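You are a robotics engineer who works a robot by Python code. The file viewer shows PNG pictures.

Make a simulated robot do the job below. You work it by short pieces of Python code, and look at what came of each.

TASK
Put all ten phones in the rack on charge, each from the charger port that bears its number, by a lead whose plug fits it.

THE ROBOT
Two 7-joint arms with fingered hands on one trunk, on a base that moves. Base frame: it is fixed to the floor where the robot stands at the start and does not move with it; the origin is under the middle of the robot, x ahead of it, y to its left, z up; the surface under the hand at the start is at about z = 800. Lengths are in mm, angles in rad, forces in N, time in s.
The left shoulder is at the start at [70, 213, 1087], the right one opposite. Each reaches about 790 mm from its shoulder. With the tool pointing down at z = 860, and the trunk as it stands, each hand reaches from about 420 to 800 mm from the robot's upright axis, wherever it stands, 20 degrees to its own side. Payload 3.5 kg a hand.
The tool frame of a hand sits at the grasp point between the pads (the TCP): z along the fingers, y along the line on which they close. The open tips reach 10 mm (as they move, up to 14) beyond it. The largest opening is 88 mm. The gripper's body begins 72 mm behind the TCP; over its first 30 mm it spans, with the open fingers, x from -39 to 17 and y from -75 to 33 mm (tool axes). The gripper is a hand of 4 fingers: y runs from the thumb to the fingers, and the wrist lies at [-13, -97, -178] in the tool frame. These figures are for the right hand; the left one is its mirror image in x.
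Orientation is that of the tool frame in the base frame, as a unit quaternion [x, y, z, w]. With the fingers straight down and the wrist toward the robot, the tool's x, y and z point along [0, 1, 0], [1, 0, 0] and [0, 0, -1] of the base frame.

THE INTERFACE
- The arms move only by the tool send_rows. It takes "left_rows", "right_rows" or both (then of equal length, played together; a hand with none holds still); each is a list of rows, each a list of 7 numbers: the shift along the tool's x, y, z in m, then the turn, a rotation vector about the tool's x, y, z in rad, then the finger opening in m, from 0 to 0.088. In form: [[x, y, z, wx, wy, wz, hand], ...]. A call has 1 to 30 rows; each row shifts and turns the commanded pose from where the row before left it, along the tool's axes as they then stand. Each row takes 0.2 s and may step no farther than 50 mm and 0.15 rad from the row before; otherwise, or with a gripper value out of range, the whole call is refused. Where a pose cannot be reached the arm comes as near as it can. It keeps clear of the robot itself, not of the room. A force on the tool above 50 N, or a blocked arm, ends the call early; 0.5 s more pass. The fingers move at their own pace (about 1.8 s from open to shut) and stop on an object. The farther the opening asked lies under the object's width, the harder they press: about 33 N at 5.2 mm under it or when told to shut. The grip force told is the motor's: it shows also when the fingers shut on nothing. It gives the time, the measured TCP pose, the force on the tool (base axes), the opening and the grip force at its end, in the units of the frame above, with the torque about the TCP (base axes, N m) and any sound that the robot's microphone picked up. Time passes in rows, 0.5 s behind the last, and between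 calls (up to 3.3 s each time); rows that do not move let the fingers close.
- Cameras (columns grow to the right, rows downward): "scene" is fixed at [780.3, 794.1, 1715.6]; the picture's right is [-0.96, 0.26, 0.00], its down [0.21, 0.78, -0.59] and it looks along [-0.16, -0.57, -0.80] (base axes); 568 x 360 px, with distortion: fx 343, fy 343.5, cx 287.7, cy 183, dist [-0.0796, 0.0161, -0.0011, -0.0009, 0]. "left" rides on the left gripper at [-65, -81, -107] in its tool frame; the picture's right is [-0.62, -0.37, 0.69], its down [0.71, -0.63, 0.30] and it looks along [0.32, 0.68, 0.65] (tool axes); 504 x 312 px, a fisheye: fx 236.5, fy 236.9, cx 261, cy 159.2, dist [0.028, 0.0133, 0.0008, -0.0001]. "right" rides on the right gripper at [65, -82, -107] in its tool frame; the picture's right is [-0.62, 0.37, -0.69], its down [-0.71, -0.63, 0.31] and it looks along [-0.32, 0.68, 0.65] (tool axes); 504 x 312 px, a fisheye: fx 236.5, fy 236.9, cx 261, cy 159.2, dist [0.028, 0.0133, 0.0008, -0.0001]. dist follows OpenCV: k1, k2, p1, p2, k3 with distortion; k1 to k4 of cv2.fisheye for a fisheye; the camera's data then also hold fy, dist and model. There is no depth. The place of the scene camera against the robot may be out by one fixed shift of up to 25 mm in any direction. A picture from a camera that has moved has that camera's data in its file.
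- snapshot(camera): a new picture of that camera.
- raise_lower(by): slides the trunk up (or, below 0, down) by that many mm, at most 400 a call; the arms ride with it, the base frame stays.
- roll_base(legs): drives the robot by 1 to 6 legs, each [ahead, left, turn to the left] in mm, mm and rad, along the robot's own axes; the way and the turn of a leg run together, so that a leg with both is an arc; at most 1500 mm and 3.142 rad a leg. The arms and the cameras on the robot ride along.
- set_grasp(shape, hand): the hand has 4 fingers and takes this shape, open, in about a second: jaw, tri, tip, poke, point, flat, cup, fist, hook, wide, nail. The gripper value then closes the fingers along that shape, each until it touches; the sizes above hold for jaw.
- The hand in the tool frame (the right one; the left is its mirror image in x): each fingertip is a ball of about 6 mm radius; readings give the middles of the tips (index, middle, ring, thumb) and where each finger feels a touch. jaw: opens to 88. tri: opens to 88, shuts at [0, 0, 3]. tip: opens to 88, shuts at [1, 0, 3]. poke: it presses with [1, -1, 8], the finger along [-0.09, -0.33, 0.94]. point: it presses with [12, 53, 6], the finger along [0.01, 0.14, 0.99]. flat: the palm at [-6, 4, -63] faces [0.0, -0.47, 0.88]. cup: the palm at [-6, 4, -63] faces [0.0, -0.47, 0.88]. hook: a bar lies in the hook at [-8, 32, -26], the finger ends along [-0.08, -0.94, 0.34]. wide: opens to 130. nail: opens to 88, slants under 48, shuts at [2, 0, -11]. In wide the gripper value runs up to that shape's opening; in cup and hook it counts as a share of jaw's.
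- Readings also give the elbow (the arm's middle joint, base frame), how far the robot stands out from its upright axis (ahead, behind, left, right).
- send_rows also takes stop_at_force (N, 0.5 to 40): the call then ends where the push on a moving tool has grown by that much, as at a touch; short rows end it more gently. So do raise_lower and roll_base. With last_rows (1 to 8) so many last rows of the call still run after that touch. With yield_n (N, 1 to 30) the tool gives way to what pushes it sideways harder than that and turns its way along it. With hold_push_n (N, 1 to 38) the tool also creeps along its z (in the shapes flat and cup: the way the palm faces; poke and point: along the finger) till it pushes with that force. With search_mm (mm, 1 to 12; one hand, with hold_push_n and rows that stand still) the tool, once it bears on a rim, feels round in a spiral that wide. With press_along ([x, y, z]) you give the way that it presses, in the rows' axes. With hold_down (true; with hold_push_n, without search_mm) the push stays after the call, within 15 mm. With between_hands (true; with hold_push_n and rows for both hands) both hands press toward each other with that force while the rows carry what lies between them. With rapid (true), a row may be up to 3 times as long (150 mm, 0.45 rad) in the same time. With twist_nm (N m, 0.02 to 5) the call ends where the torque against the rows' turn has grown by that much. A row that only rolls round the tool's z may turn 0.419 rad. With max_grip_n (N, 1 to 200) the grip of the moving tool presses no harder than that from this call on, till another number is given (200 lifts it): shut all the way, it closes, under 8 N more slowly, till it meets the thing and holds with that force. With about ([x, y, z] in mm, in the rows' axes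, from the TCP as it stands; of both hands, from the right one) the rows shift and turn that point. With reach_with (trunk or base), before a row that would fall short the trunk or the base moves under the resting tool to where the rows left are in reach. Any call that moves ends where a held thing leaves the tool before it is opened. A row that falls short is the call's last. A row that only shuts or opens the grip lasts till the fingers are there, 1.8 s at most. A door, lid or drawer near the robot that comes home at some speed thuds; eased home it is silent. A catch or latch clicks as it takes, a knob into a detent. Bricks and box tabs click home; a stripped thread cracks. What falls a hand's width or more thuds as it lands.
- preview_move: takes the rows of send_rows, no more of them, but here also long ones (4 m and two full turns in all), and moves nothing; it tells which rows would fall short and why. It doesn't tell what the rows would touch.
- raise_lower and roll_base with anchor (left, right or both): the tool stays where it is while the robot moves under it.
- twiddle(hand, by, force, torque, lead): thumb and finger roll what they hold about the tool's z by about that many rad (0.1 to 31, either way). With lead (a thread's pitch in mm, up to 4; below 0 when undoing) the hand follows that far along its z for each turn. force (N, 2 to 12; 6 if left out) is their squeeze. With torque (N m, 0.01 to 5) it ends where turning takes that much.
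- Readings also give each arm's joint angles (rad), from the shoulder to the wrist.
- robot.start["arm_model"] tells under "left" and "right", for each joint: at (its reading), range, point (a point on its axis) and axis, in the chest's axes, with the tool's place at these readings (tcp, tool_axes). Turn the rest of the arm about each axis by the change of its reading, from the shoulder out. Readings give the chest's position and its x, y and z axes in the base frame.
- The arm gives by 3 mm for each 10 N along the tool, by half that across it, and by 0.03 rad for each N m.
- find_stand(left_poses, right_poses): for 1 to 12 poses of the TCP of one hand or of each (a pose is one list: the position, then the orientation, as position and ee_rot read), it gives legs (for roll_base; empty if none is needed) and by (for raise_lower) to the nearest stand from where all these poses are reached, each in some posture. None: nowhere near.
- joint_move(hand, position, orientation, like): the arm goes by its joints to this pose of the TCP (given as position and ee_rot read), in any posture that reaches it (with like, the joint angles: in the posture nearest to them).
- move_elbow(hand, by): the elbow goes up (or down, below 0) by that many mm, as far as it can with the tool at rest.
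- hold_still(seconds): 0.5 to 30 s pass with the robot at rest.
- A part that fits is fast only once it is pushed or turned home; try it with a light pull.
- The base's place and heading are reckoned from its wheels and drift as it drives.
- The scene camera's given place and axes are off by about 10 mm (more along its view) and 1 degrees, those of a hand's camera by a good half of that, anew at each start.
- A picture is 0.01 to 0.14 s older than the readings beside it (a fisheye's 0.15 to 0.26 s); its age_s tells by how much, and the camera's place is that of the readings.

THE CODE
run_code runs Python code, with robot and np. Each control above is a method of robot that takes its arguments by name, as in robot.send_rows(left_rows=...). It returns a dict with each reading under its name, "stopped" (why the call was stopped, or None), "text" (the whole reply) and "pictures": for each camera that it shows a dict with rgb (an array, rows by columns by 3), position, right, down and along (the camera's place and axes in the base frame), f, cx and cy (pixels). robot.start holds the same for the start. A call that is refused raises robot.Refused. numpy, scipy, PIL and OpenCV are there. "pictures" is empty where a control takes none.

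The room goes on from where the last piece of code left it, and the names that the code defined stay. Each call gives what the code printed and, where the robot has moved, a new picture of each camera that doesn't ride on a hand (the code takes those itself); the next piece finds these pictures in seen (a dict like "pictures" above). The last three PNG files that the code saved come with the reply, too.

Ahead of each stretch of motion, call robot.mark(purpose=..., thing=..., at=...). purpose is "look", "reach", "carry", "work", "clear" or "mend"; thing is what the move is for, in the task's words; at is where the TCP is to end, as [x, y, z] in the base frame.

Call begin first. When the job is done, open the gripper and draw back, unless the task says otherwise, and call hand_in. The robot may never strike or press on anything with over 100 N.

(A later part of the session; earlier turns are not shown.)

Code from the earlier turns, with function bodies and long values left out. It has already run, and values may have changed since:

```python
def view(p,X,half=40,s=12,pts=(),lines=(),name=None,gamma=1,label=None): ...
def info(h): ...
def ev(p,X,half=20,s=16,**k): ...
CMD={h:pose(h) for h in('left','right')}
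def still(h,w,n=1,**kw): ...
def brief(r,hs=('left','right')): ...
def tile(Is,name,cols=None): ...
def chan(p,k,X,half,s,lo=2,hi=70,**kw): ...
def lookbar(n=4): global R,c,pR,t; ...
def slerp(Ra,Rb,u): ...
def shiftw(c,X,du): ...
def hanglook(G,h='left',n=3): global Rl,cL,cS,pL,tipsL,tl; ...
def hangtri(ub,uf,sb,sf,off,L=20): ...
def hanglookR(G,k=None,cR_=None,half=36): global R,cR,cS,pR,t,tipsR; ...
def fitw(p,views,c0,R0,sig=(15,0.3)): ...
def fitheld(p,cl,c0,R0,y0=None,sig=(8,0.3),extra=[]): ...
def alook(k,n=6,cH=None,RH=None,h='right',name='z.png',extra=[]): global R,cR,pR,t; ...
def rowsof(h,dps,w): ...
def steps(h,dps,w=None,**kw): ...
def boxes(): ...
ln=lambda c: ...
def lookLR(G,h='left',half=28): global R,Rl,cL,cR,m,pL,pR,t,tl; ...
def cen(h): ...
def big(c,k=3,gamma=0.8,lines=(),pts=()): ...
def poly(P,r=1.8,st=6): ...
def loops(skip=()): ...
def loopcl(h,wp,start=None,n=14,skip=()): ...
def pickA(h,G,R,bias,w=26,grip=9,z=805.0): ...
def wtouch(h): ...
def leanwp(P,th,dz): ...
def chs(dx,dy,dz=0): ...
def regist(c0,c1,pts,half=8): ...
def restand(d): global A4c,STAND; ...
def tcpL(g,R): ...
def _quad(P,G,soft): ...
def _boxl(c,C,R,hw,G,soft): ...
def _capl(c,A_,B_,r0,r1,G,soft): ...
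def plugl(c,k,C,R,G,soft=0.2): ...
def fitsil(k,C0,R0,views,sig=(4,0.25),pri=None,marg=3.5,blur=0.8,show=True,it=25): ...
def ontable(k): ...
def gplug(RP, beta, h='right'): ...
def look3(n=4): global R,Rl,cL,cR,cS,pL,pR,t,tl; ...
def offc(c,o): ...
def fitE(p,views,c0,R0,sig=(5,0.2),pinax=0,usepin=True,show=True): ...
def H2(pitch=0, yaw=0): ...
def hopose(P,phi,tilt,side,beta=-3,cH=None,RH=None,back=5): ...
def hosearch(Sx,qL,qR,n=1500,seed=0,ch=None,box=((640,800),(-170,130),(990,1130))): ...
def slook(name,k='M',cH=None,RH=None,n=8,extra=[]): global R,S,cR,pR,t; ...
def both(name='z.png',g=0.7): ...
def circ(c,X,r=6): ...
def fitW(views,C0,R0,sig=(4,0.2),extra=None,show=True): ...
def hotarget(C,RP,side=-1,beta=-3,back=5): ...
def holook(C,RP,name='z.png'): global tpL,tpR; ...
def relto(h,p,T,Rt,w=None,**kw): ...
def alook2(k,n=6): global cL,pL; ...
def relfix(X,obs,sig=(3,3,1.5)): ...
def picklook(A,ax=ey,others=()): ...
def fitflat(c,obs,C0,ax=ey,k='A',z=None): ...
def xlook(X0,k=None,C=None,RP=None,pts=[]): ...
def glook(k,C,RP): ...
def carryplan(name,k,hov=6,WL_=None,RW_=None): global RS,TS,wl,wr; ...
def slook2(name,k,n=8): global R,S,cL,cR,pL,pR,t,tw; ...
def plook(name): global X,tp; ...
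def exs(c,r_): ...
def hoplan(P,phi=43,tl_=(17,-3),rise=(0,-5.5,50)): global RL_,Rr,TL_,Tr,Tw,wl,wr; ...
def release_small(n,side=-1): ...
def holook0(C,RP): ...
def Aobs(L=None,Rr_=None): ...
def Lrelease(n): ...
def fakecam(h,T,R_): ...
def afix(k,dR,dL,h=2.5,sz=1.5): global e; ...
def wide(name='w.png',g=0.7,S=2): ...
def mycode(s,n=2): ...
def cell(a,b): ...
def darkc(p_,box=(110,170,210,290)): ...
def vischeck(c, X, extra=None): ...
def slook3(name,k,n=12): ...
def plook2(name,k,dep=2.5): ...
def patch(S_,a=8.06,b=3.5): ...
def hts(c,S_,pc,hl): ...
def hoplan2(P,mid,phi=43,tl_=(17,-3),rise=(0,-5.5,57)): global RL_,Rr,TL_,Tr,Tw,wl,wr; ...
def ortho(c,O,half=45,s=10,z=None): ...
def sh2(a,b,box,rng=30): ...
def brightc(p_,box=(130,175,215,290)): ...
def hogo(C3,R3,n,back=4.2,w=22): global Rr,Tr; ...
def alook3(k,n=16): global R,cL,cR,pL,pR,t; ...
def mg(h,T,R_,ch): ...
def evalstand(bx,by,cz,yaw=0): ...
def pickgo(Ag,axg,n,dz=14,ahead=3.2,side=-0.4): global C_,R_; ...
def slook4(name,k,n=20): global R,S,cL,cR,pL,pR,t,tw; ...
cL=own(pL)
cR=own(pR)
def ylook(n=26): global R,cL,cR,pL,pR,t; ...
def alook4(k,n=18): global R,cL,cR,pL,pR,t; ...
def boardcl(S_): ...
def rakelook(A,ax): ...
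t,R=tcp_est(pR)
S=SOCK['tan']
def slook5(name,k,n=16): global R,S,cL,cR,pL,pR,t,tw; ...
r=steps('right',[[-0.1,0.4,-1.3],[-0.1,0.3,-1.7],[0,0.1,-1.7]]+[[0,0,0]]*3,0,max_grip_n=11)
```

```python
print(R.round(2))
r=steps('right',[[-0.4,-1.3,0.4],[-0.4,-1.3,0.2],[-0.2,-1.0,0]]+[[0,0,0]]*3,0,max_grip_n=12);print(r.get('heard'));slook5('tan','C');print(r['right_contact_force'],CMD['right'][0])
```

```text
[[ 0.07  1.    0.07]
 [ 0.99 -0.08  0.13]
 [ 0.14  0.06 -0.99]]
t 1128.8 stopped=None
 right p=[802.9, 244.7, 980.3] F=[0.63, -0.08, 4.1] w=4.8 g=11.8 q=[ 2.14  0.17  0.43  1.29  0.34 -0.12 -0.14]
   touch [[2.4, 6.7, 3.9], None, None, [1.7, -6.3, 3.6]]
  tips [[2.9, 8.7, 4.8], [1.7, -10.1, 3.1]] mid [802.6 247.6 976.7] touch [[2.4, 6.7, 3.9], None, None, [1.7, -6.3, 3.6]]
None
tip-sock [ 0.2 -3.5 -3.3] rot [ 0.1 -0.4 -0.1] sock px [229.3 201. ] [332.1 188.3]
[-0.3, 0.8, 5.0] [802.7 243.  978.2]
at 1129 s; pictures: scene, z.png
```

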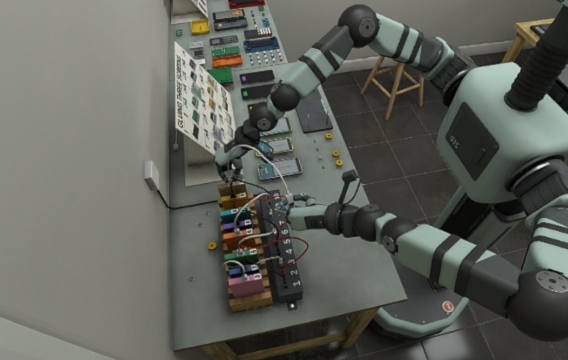

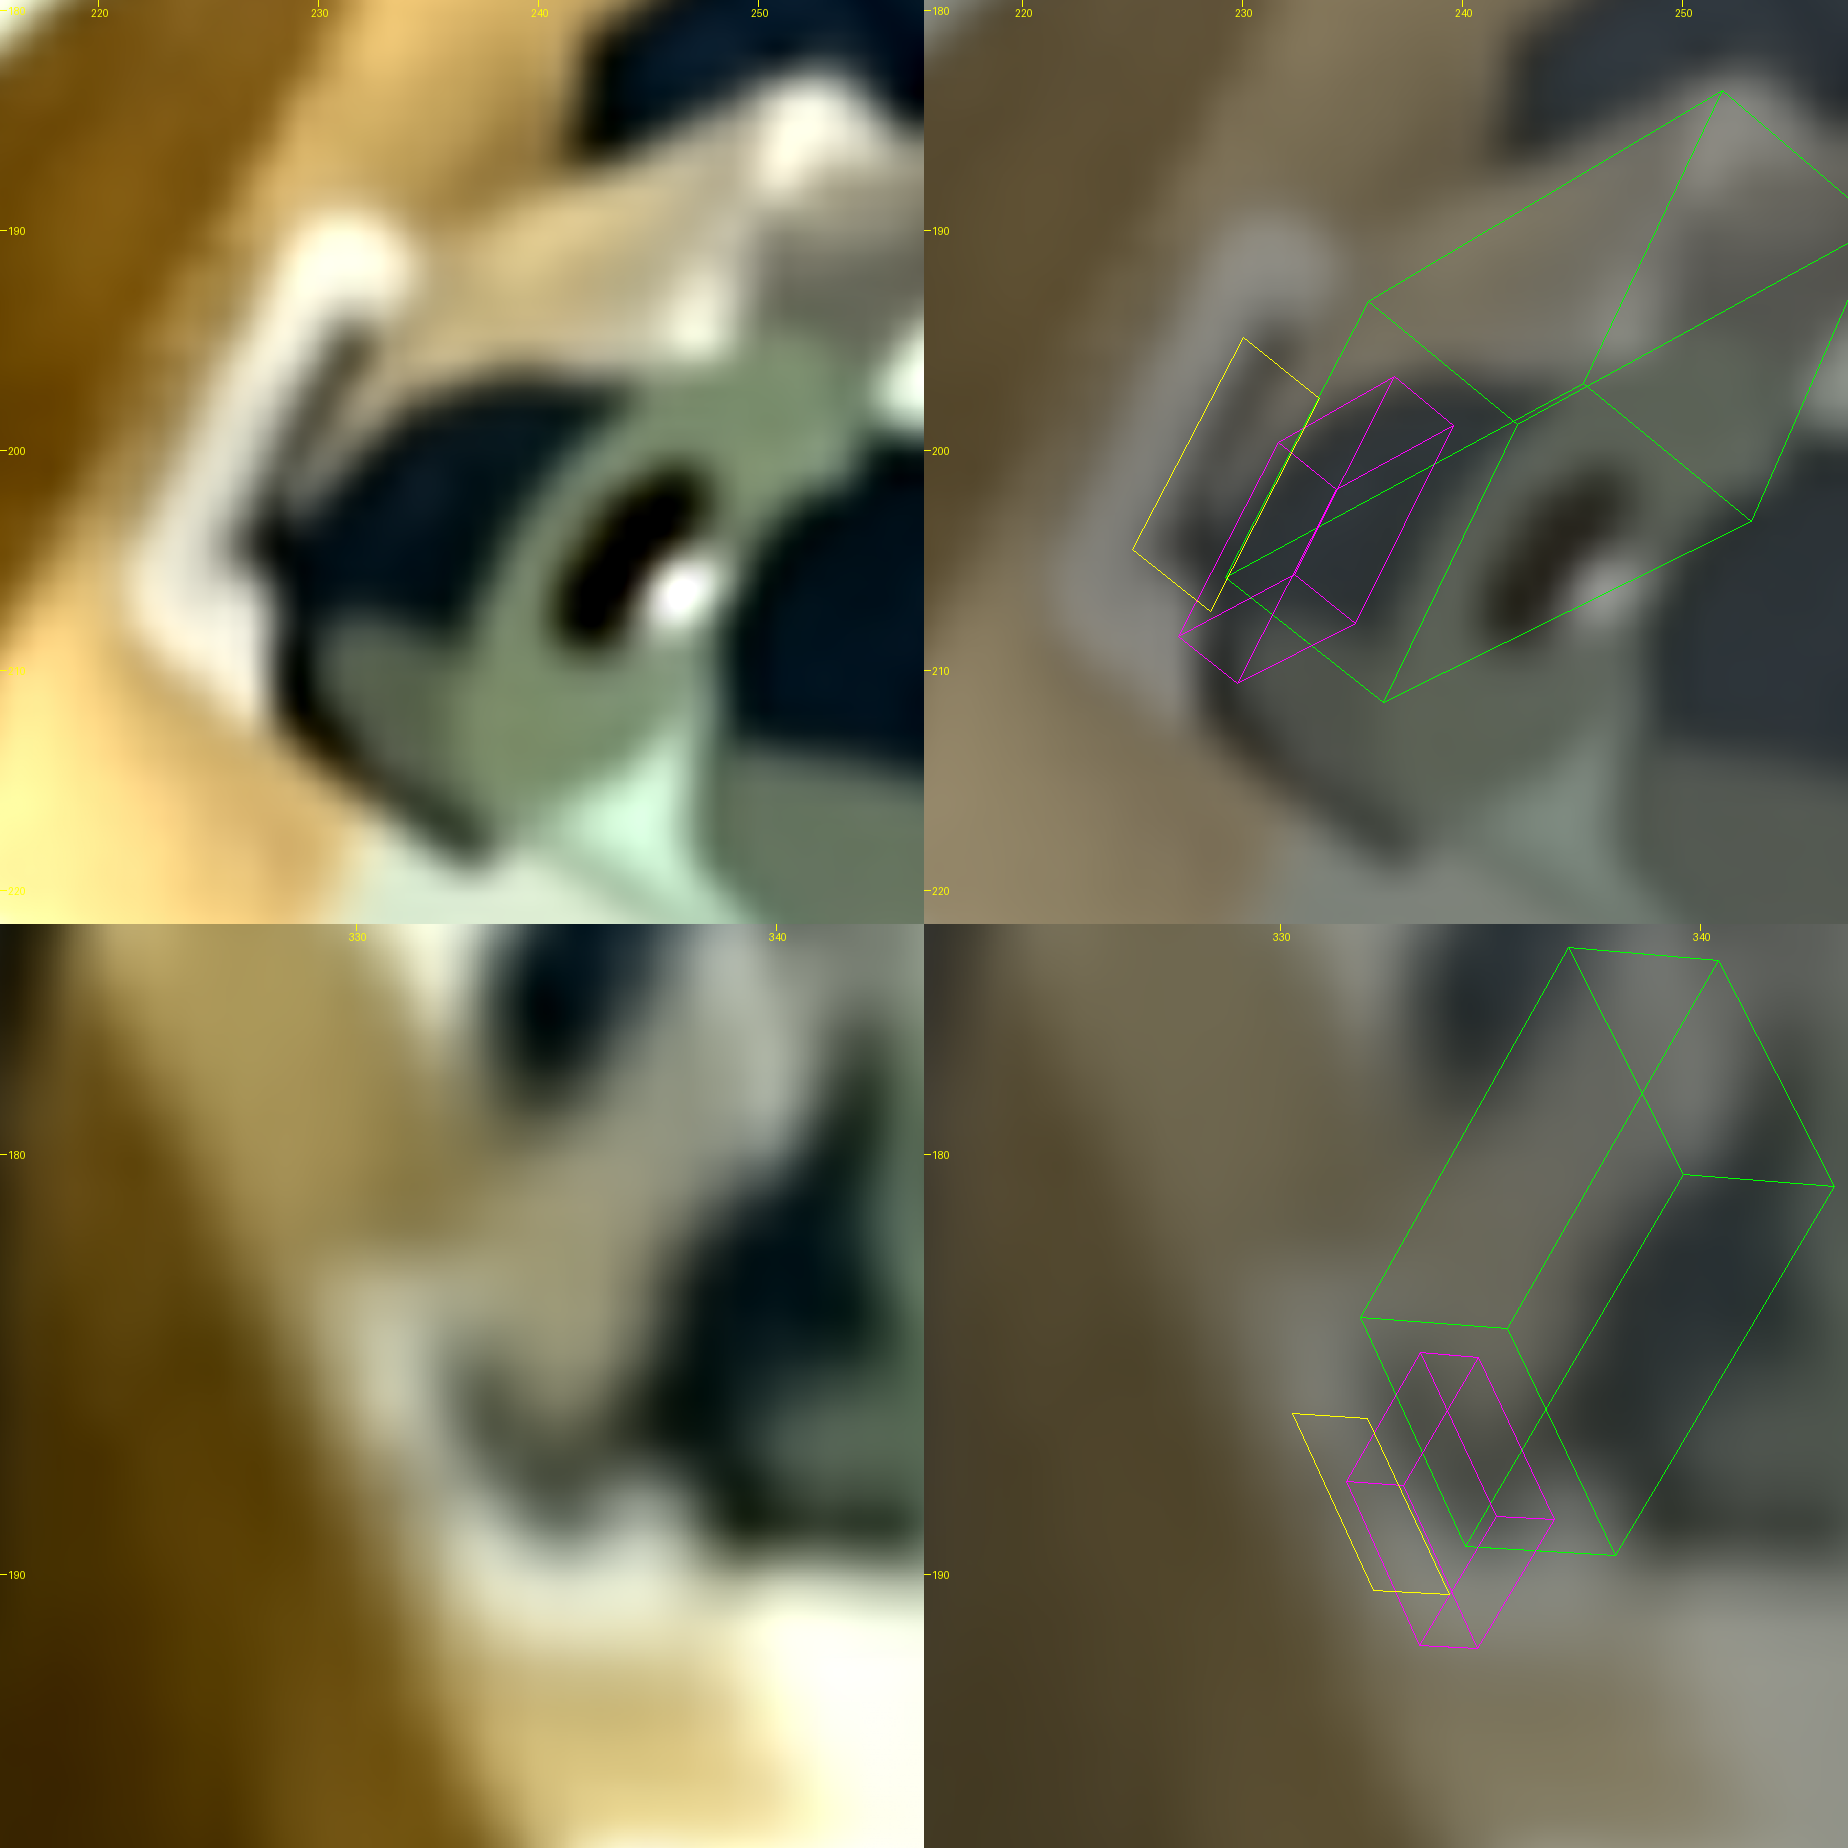

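```python
r=steps('right',[[-0.15,-0.45,-1.8]]*3+[[0,0,0]]*3,0,max_grip_n=13);print(r.get('heard'));slook5('tan','C');print(r['right_contact_force'],CMD['right'][0])
```

```text
t 1130.3 stopped=None
 right p=[802.4, 243.6, 978.6] F=[-0.54, 0.12, 9.12] w=5.5 g=12.9 q=[ 2.13  0.18  0.43  1.29  0.33 -0.12 -0.14]
   touch [[4.6, 5.1, 4.6], None, None, [1.9, -6.5, 2.6]]
  tips [[4.6, 7.9, 3.9], [1.7, -10.1, 3.1]] mid [801.8 247.3 975.5] touch [[4.6, 5.1, 4.6], None, None, [1.9, -6.5, 2.6]]
None
tip-sock [ 0.3 -4.7 -4.4] rot [ 0.2 -0.7 -0.2] sock px [228.8 199.5] [332.5 187.8]
[-1.2, 0.3, 8.9] [802.25 241.65 972.8 ]
at 1130 s; pictures: scene, z.png
```

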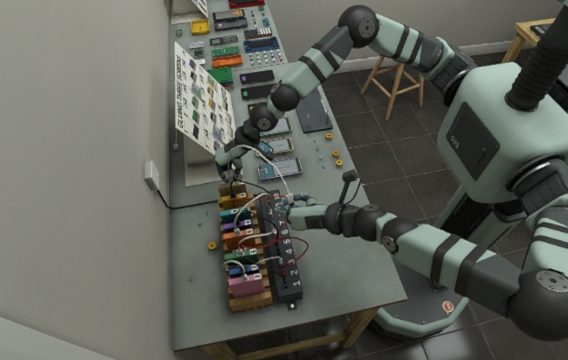

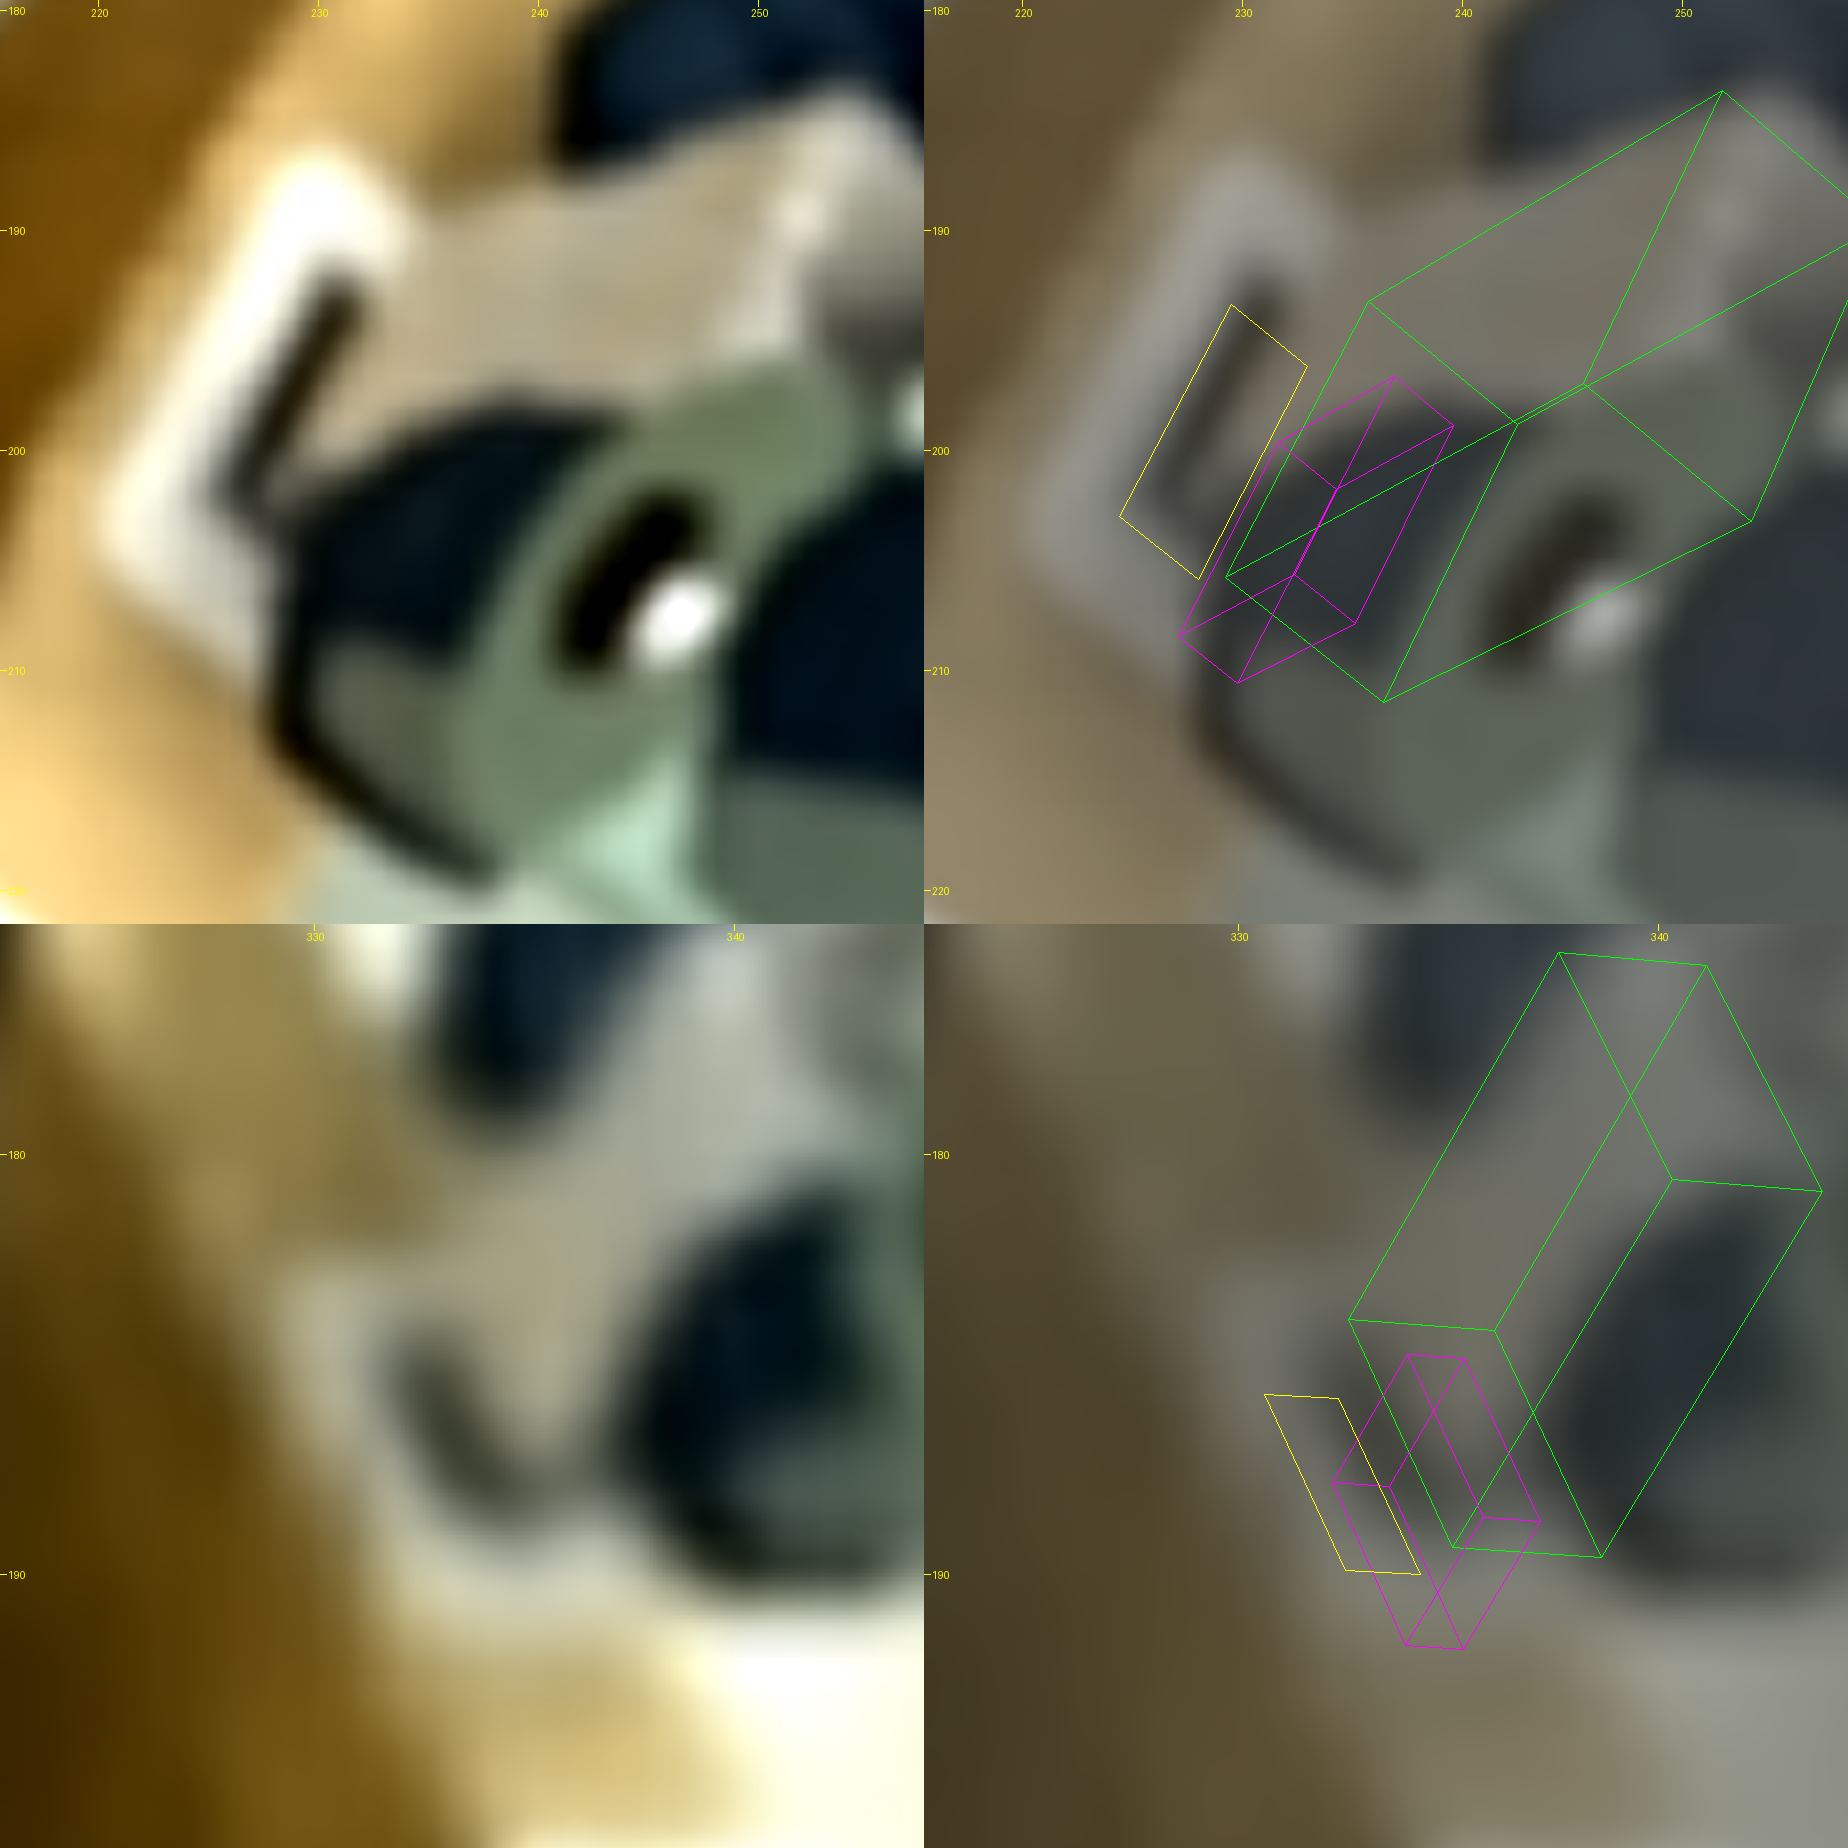

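```python
r=steps('right',[[0.2,0.7,0.2],[0.2,0.7,0],[0.1,0.6,0]]+[[0,0,0]]*3,0,max_grip_n=14);print(r.get('heard'));slook5('tan','C');print(r['right_contact_force'],CMD['right'][0])
```

```text
t 1131.6 stopped=None
 right p=[803.4, 244.4, 977.9] F=[-0.31, 0.14, 9.11] w=4.5 g=14.0 q=[ 2.13  0.17  0.43  1.29  0.33 -0.12 -0.14]
   touch [[0.9, 4.8, 4.3], None, None, [2.1, -7.0, 3.5]]
  tips [[1.1, 8.6, 4.1], [1.7, -10.1, 3.1]] mid [803.  246.3 974.5] touch [[0.9, 4.8, 4.3], None, None, [2.1, -7.0, 3.5]]
None
tip-sock [ 0.4 -3.7 -5.3] rot [ 0.1 -0.7 -0.1] sock px [230.6 200.1] [332.5 188. ]
[-0.3, 0.1, 8.8] [802.75 243.65 973.  ]
at 1132 s; pictures: scene, z.png
```

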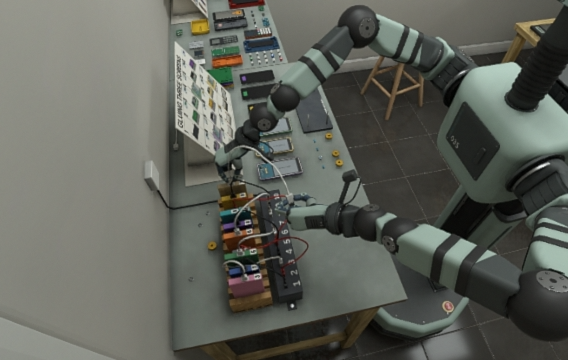

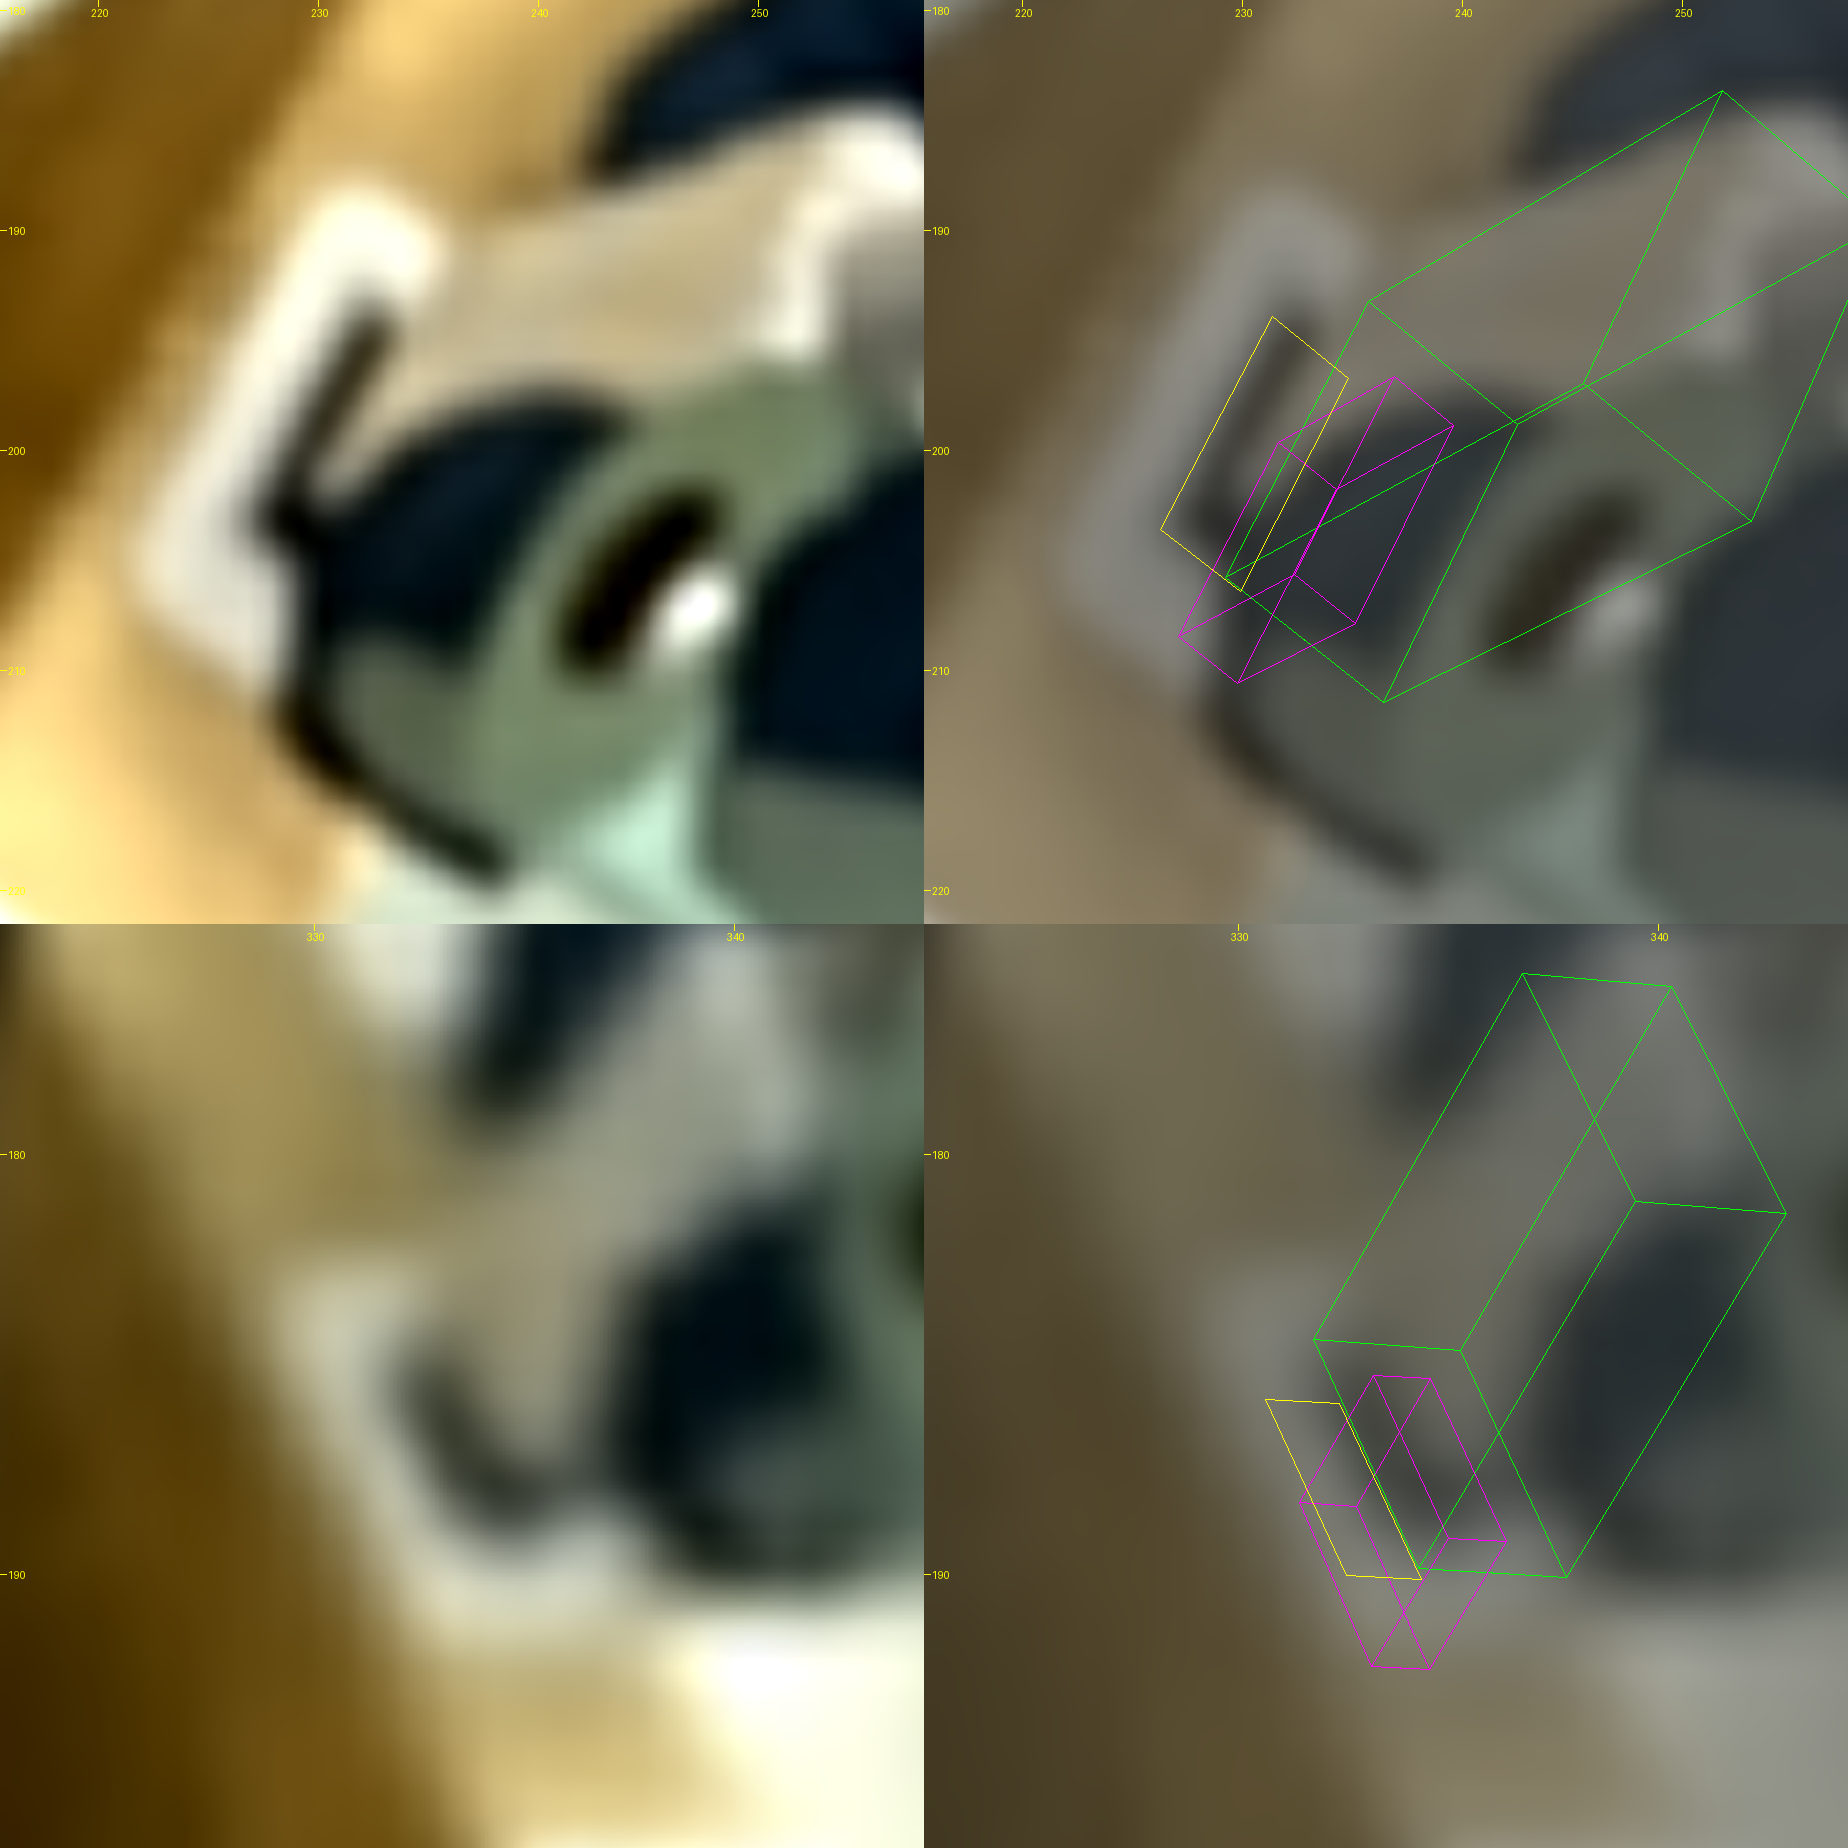

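```python
r=steps('right',[[0.1,0.8,0.1],[0,0.8,0],[0,0.8,0]]+[[0,0,0]]*3,0,max_grip_n=14);print(r.get('heard'));slook5('tan','C');print(r['right_contact_force'],CMD['right'][0])
```

```text
t 1132.9 stopped=None
 right p=[803.7, 247.5, 978.1] F=[-0.83, -0.51, 9.87] w=4.5 g=14.1 q=[ 2.13  0.17  0.44  1.28  0.34 -0.12 -0.14]
   touch [[0.2, 5.3, 3.9], None, None, [2.7, -6.3, 3.2]]
  tips [[1.1, 8.6, 4.1], [1.7, -10.1, 3.1]] mid [803.3 249.4 974.7] touch [[0.2, 5.3, 3.9], None, None, [2.7, -6.3, 3.2]]
None
tip-sock [ 0.9 -1.1 -4.8] rot [ 0.1 -0.7 -0.1] sock px [232.8 203.1] [332.5 187.9]
[0.7, -0.8, 9.7] [802.85 246.05 973.1 ]
at 1133 s; pictures: scene, z.png
```

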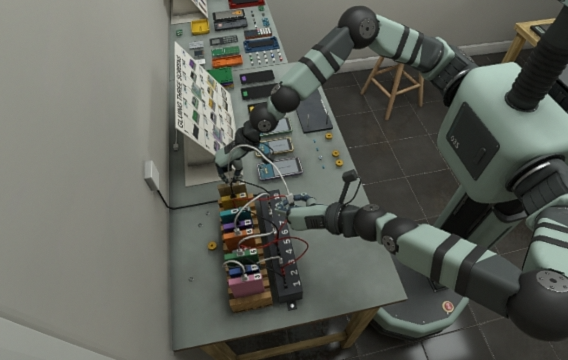

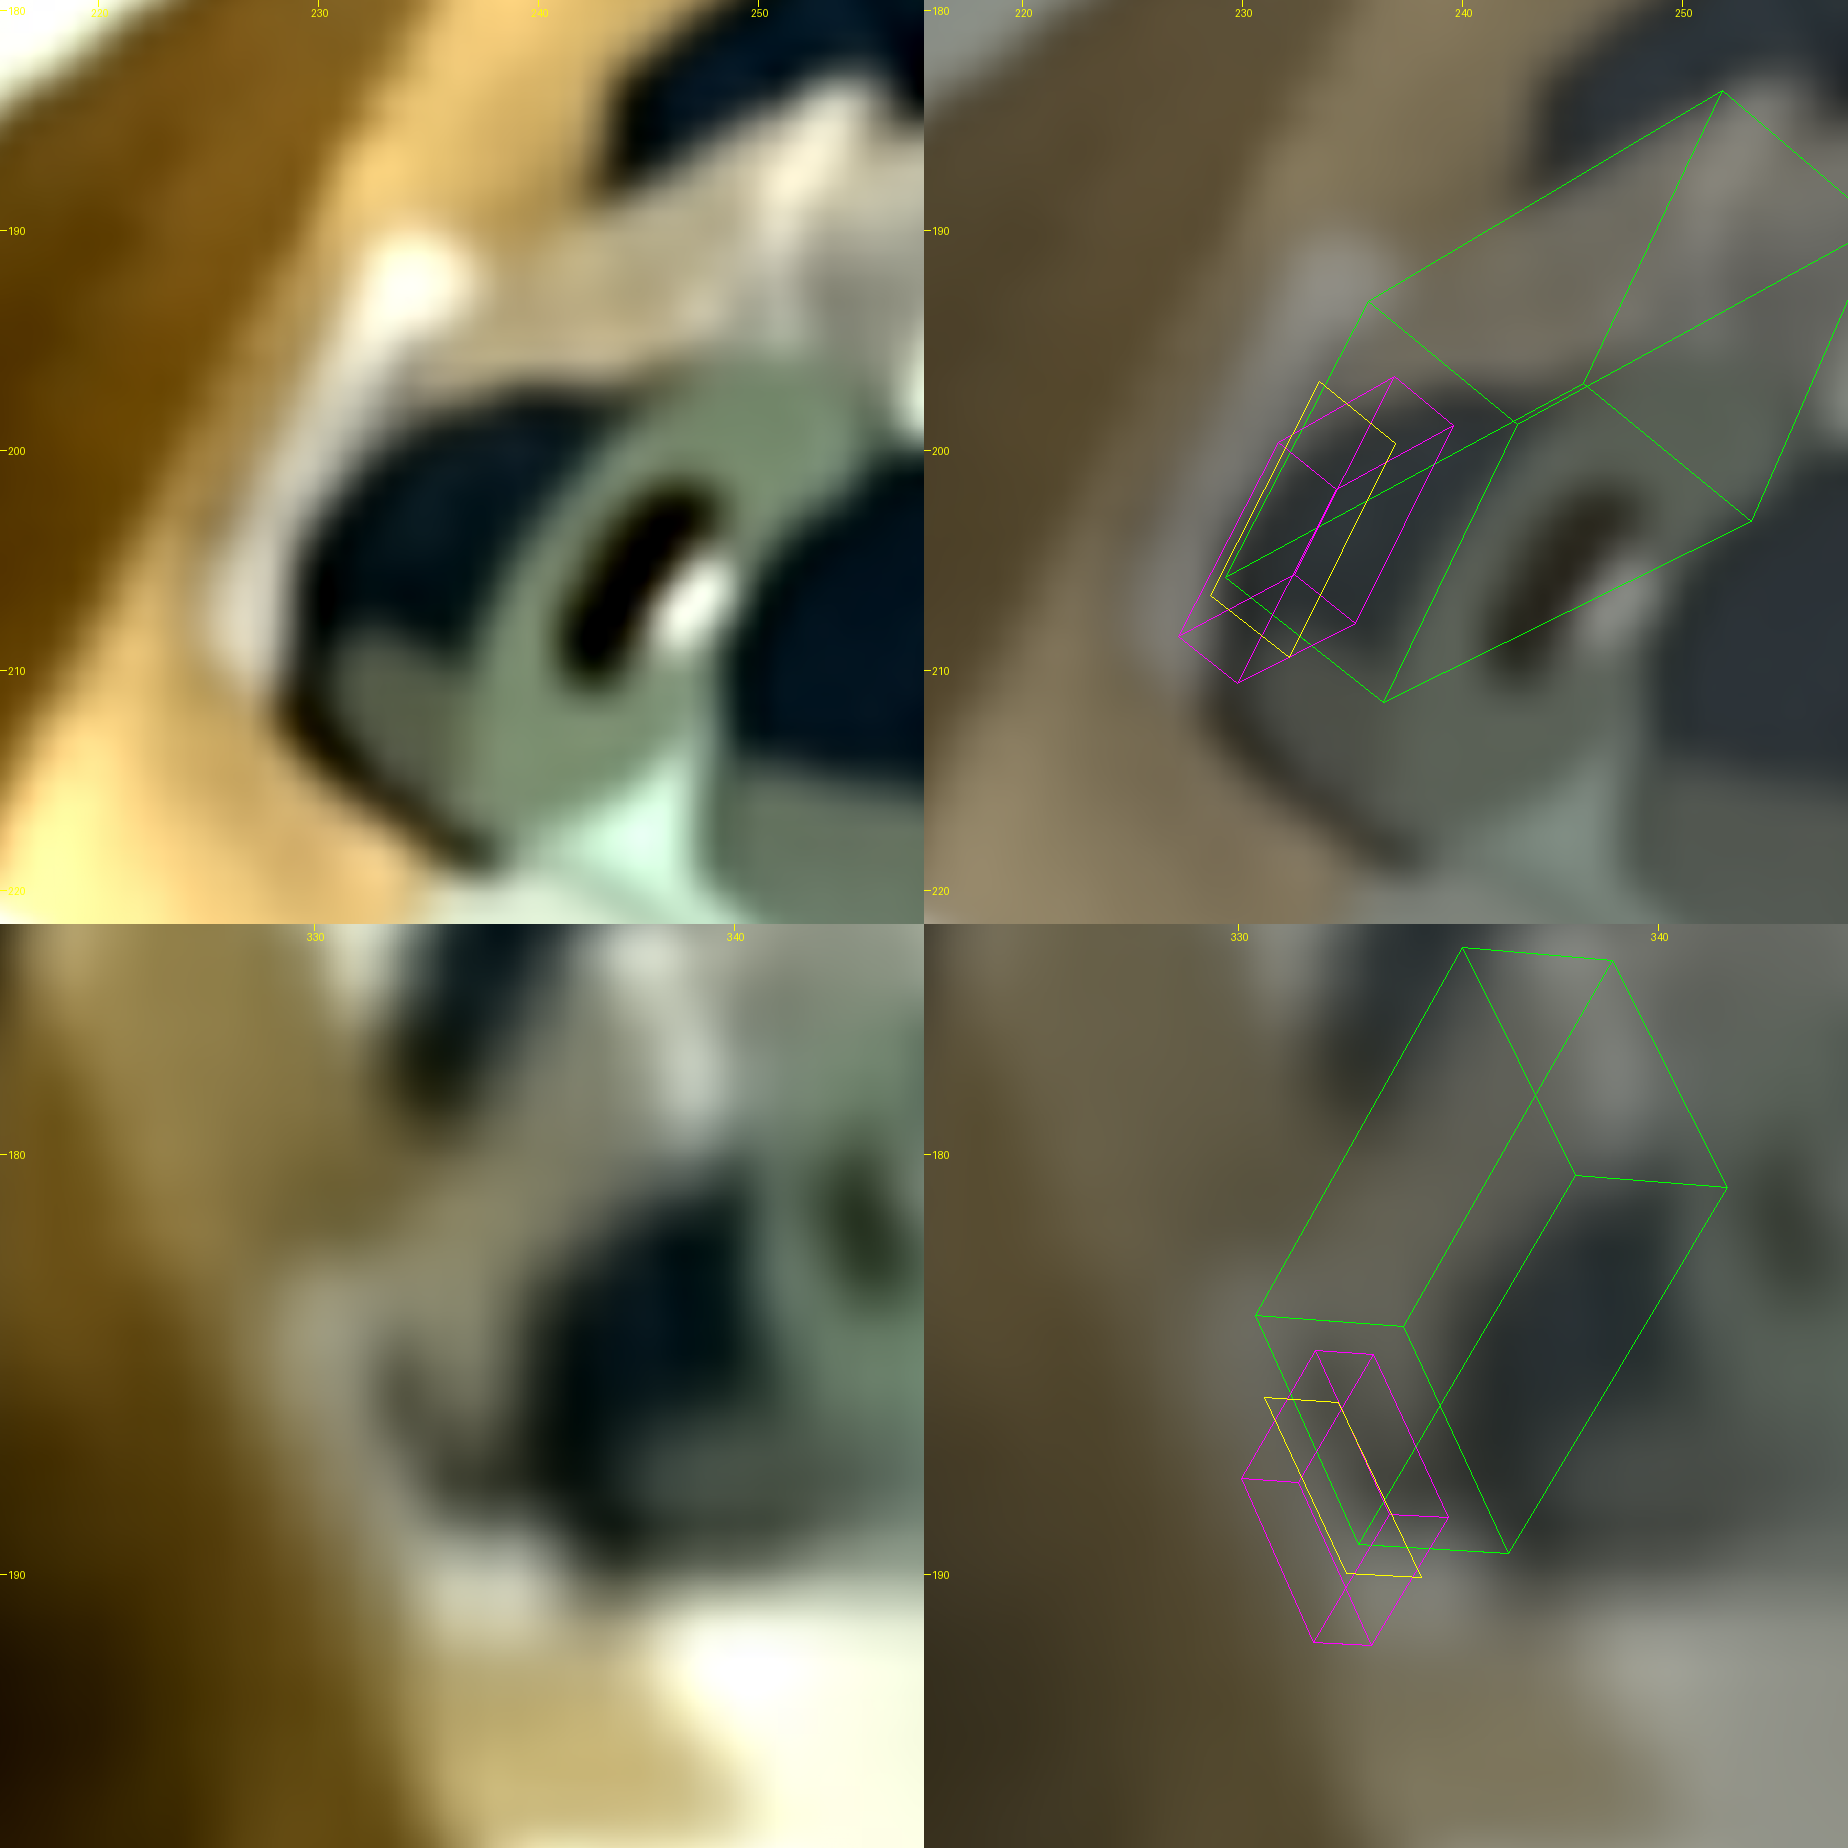

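```python
r=steps('right',[[0,0,0],[-0.3,-0.5,-1.5],[-0.3,-0.4,-1.5],[-0.1,-0.1,-1.0]]+[[0,0,0]]*3,0,max_grip_n=17);print(r.get('heard'));slook5('tan','C');print(r['right_contact_force'],CMD['right'][0])
```

```text
t 1134.4 stopped=None
 right p=[804.0, 247.9, 975.9] F=[0.47, 0.44, 10.22] w=4.3 g=17.4 q=[ 2.12  0.17  0.43  1.29  0.33 -0.11 -0.14]
   touch [[-0.2, 5.6, 4.5], None, None, [0.4, -6.1, 2.8]]
 heard: snap
  tips [[1.1, 8.6, 4.1], [0.9, -10.0, 3.7]] mid [803.7 249.5 972.1] touch [[-0.2, 5.6, 4.5], None, None, [0.4, -6.1, 2.8]]
snap
tip-sock [ 0.8 -1.8 -7.7] rot [ 0.1 -0.8 -0.1] sock px [234.5 201.1] [332.6 188. ]
[1.1, -0.4, 9.8] [802.15 245.05 969.1 ]
at 1134 s; pictures: scene, z.png
```

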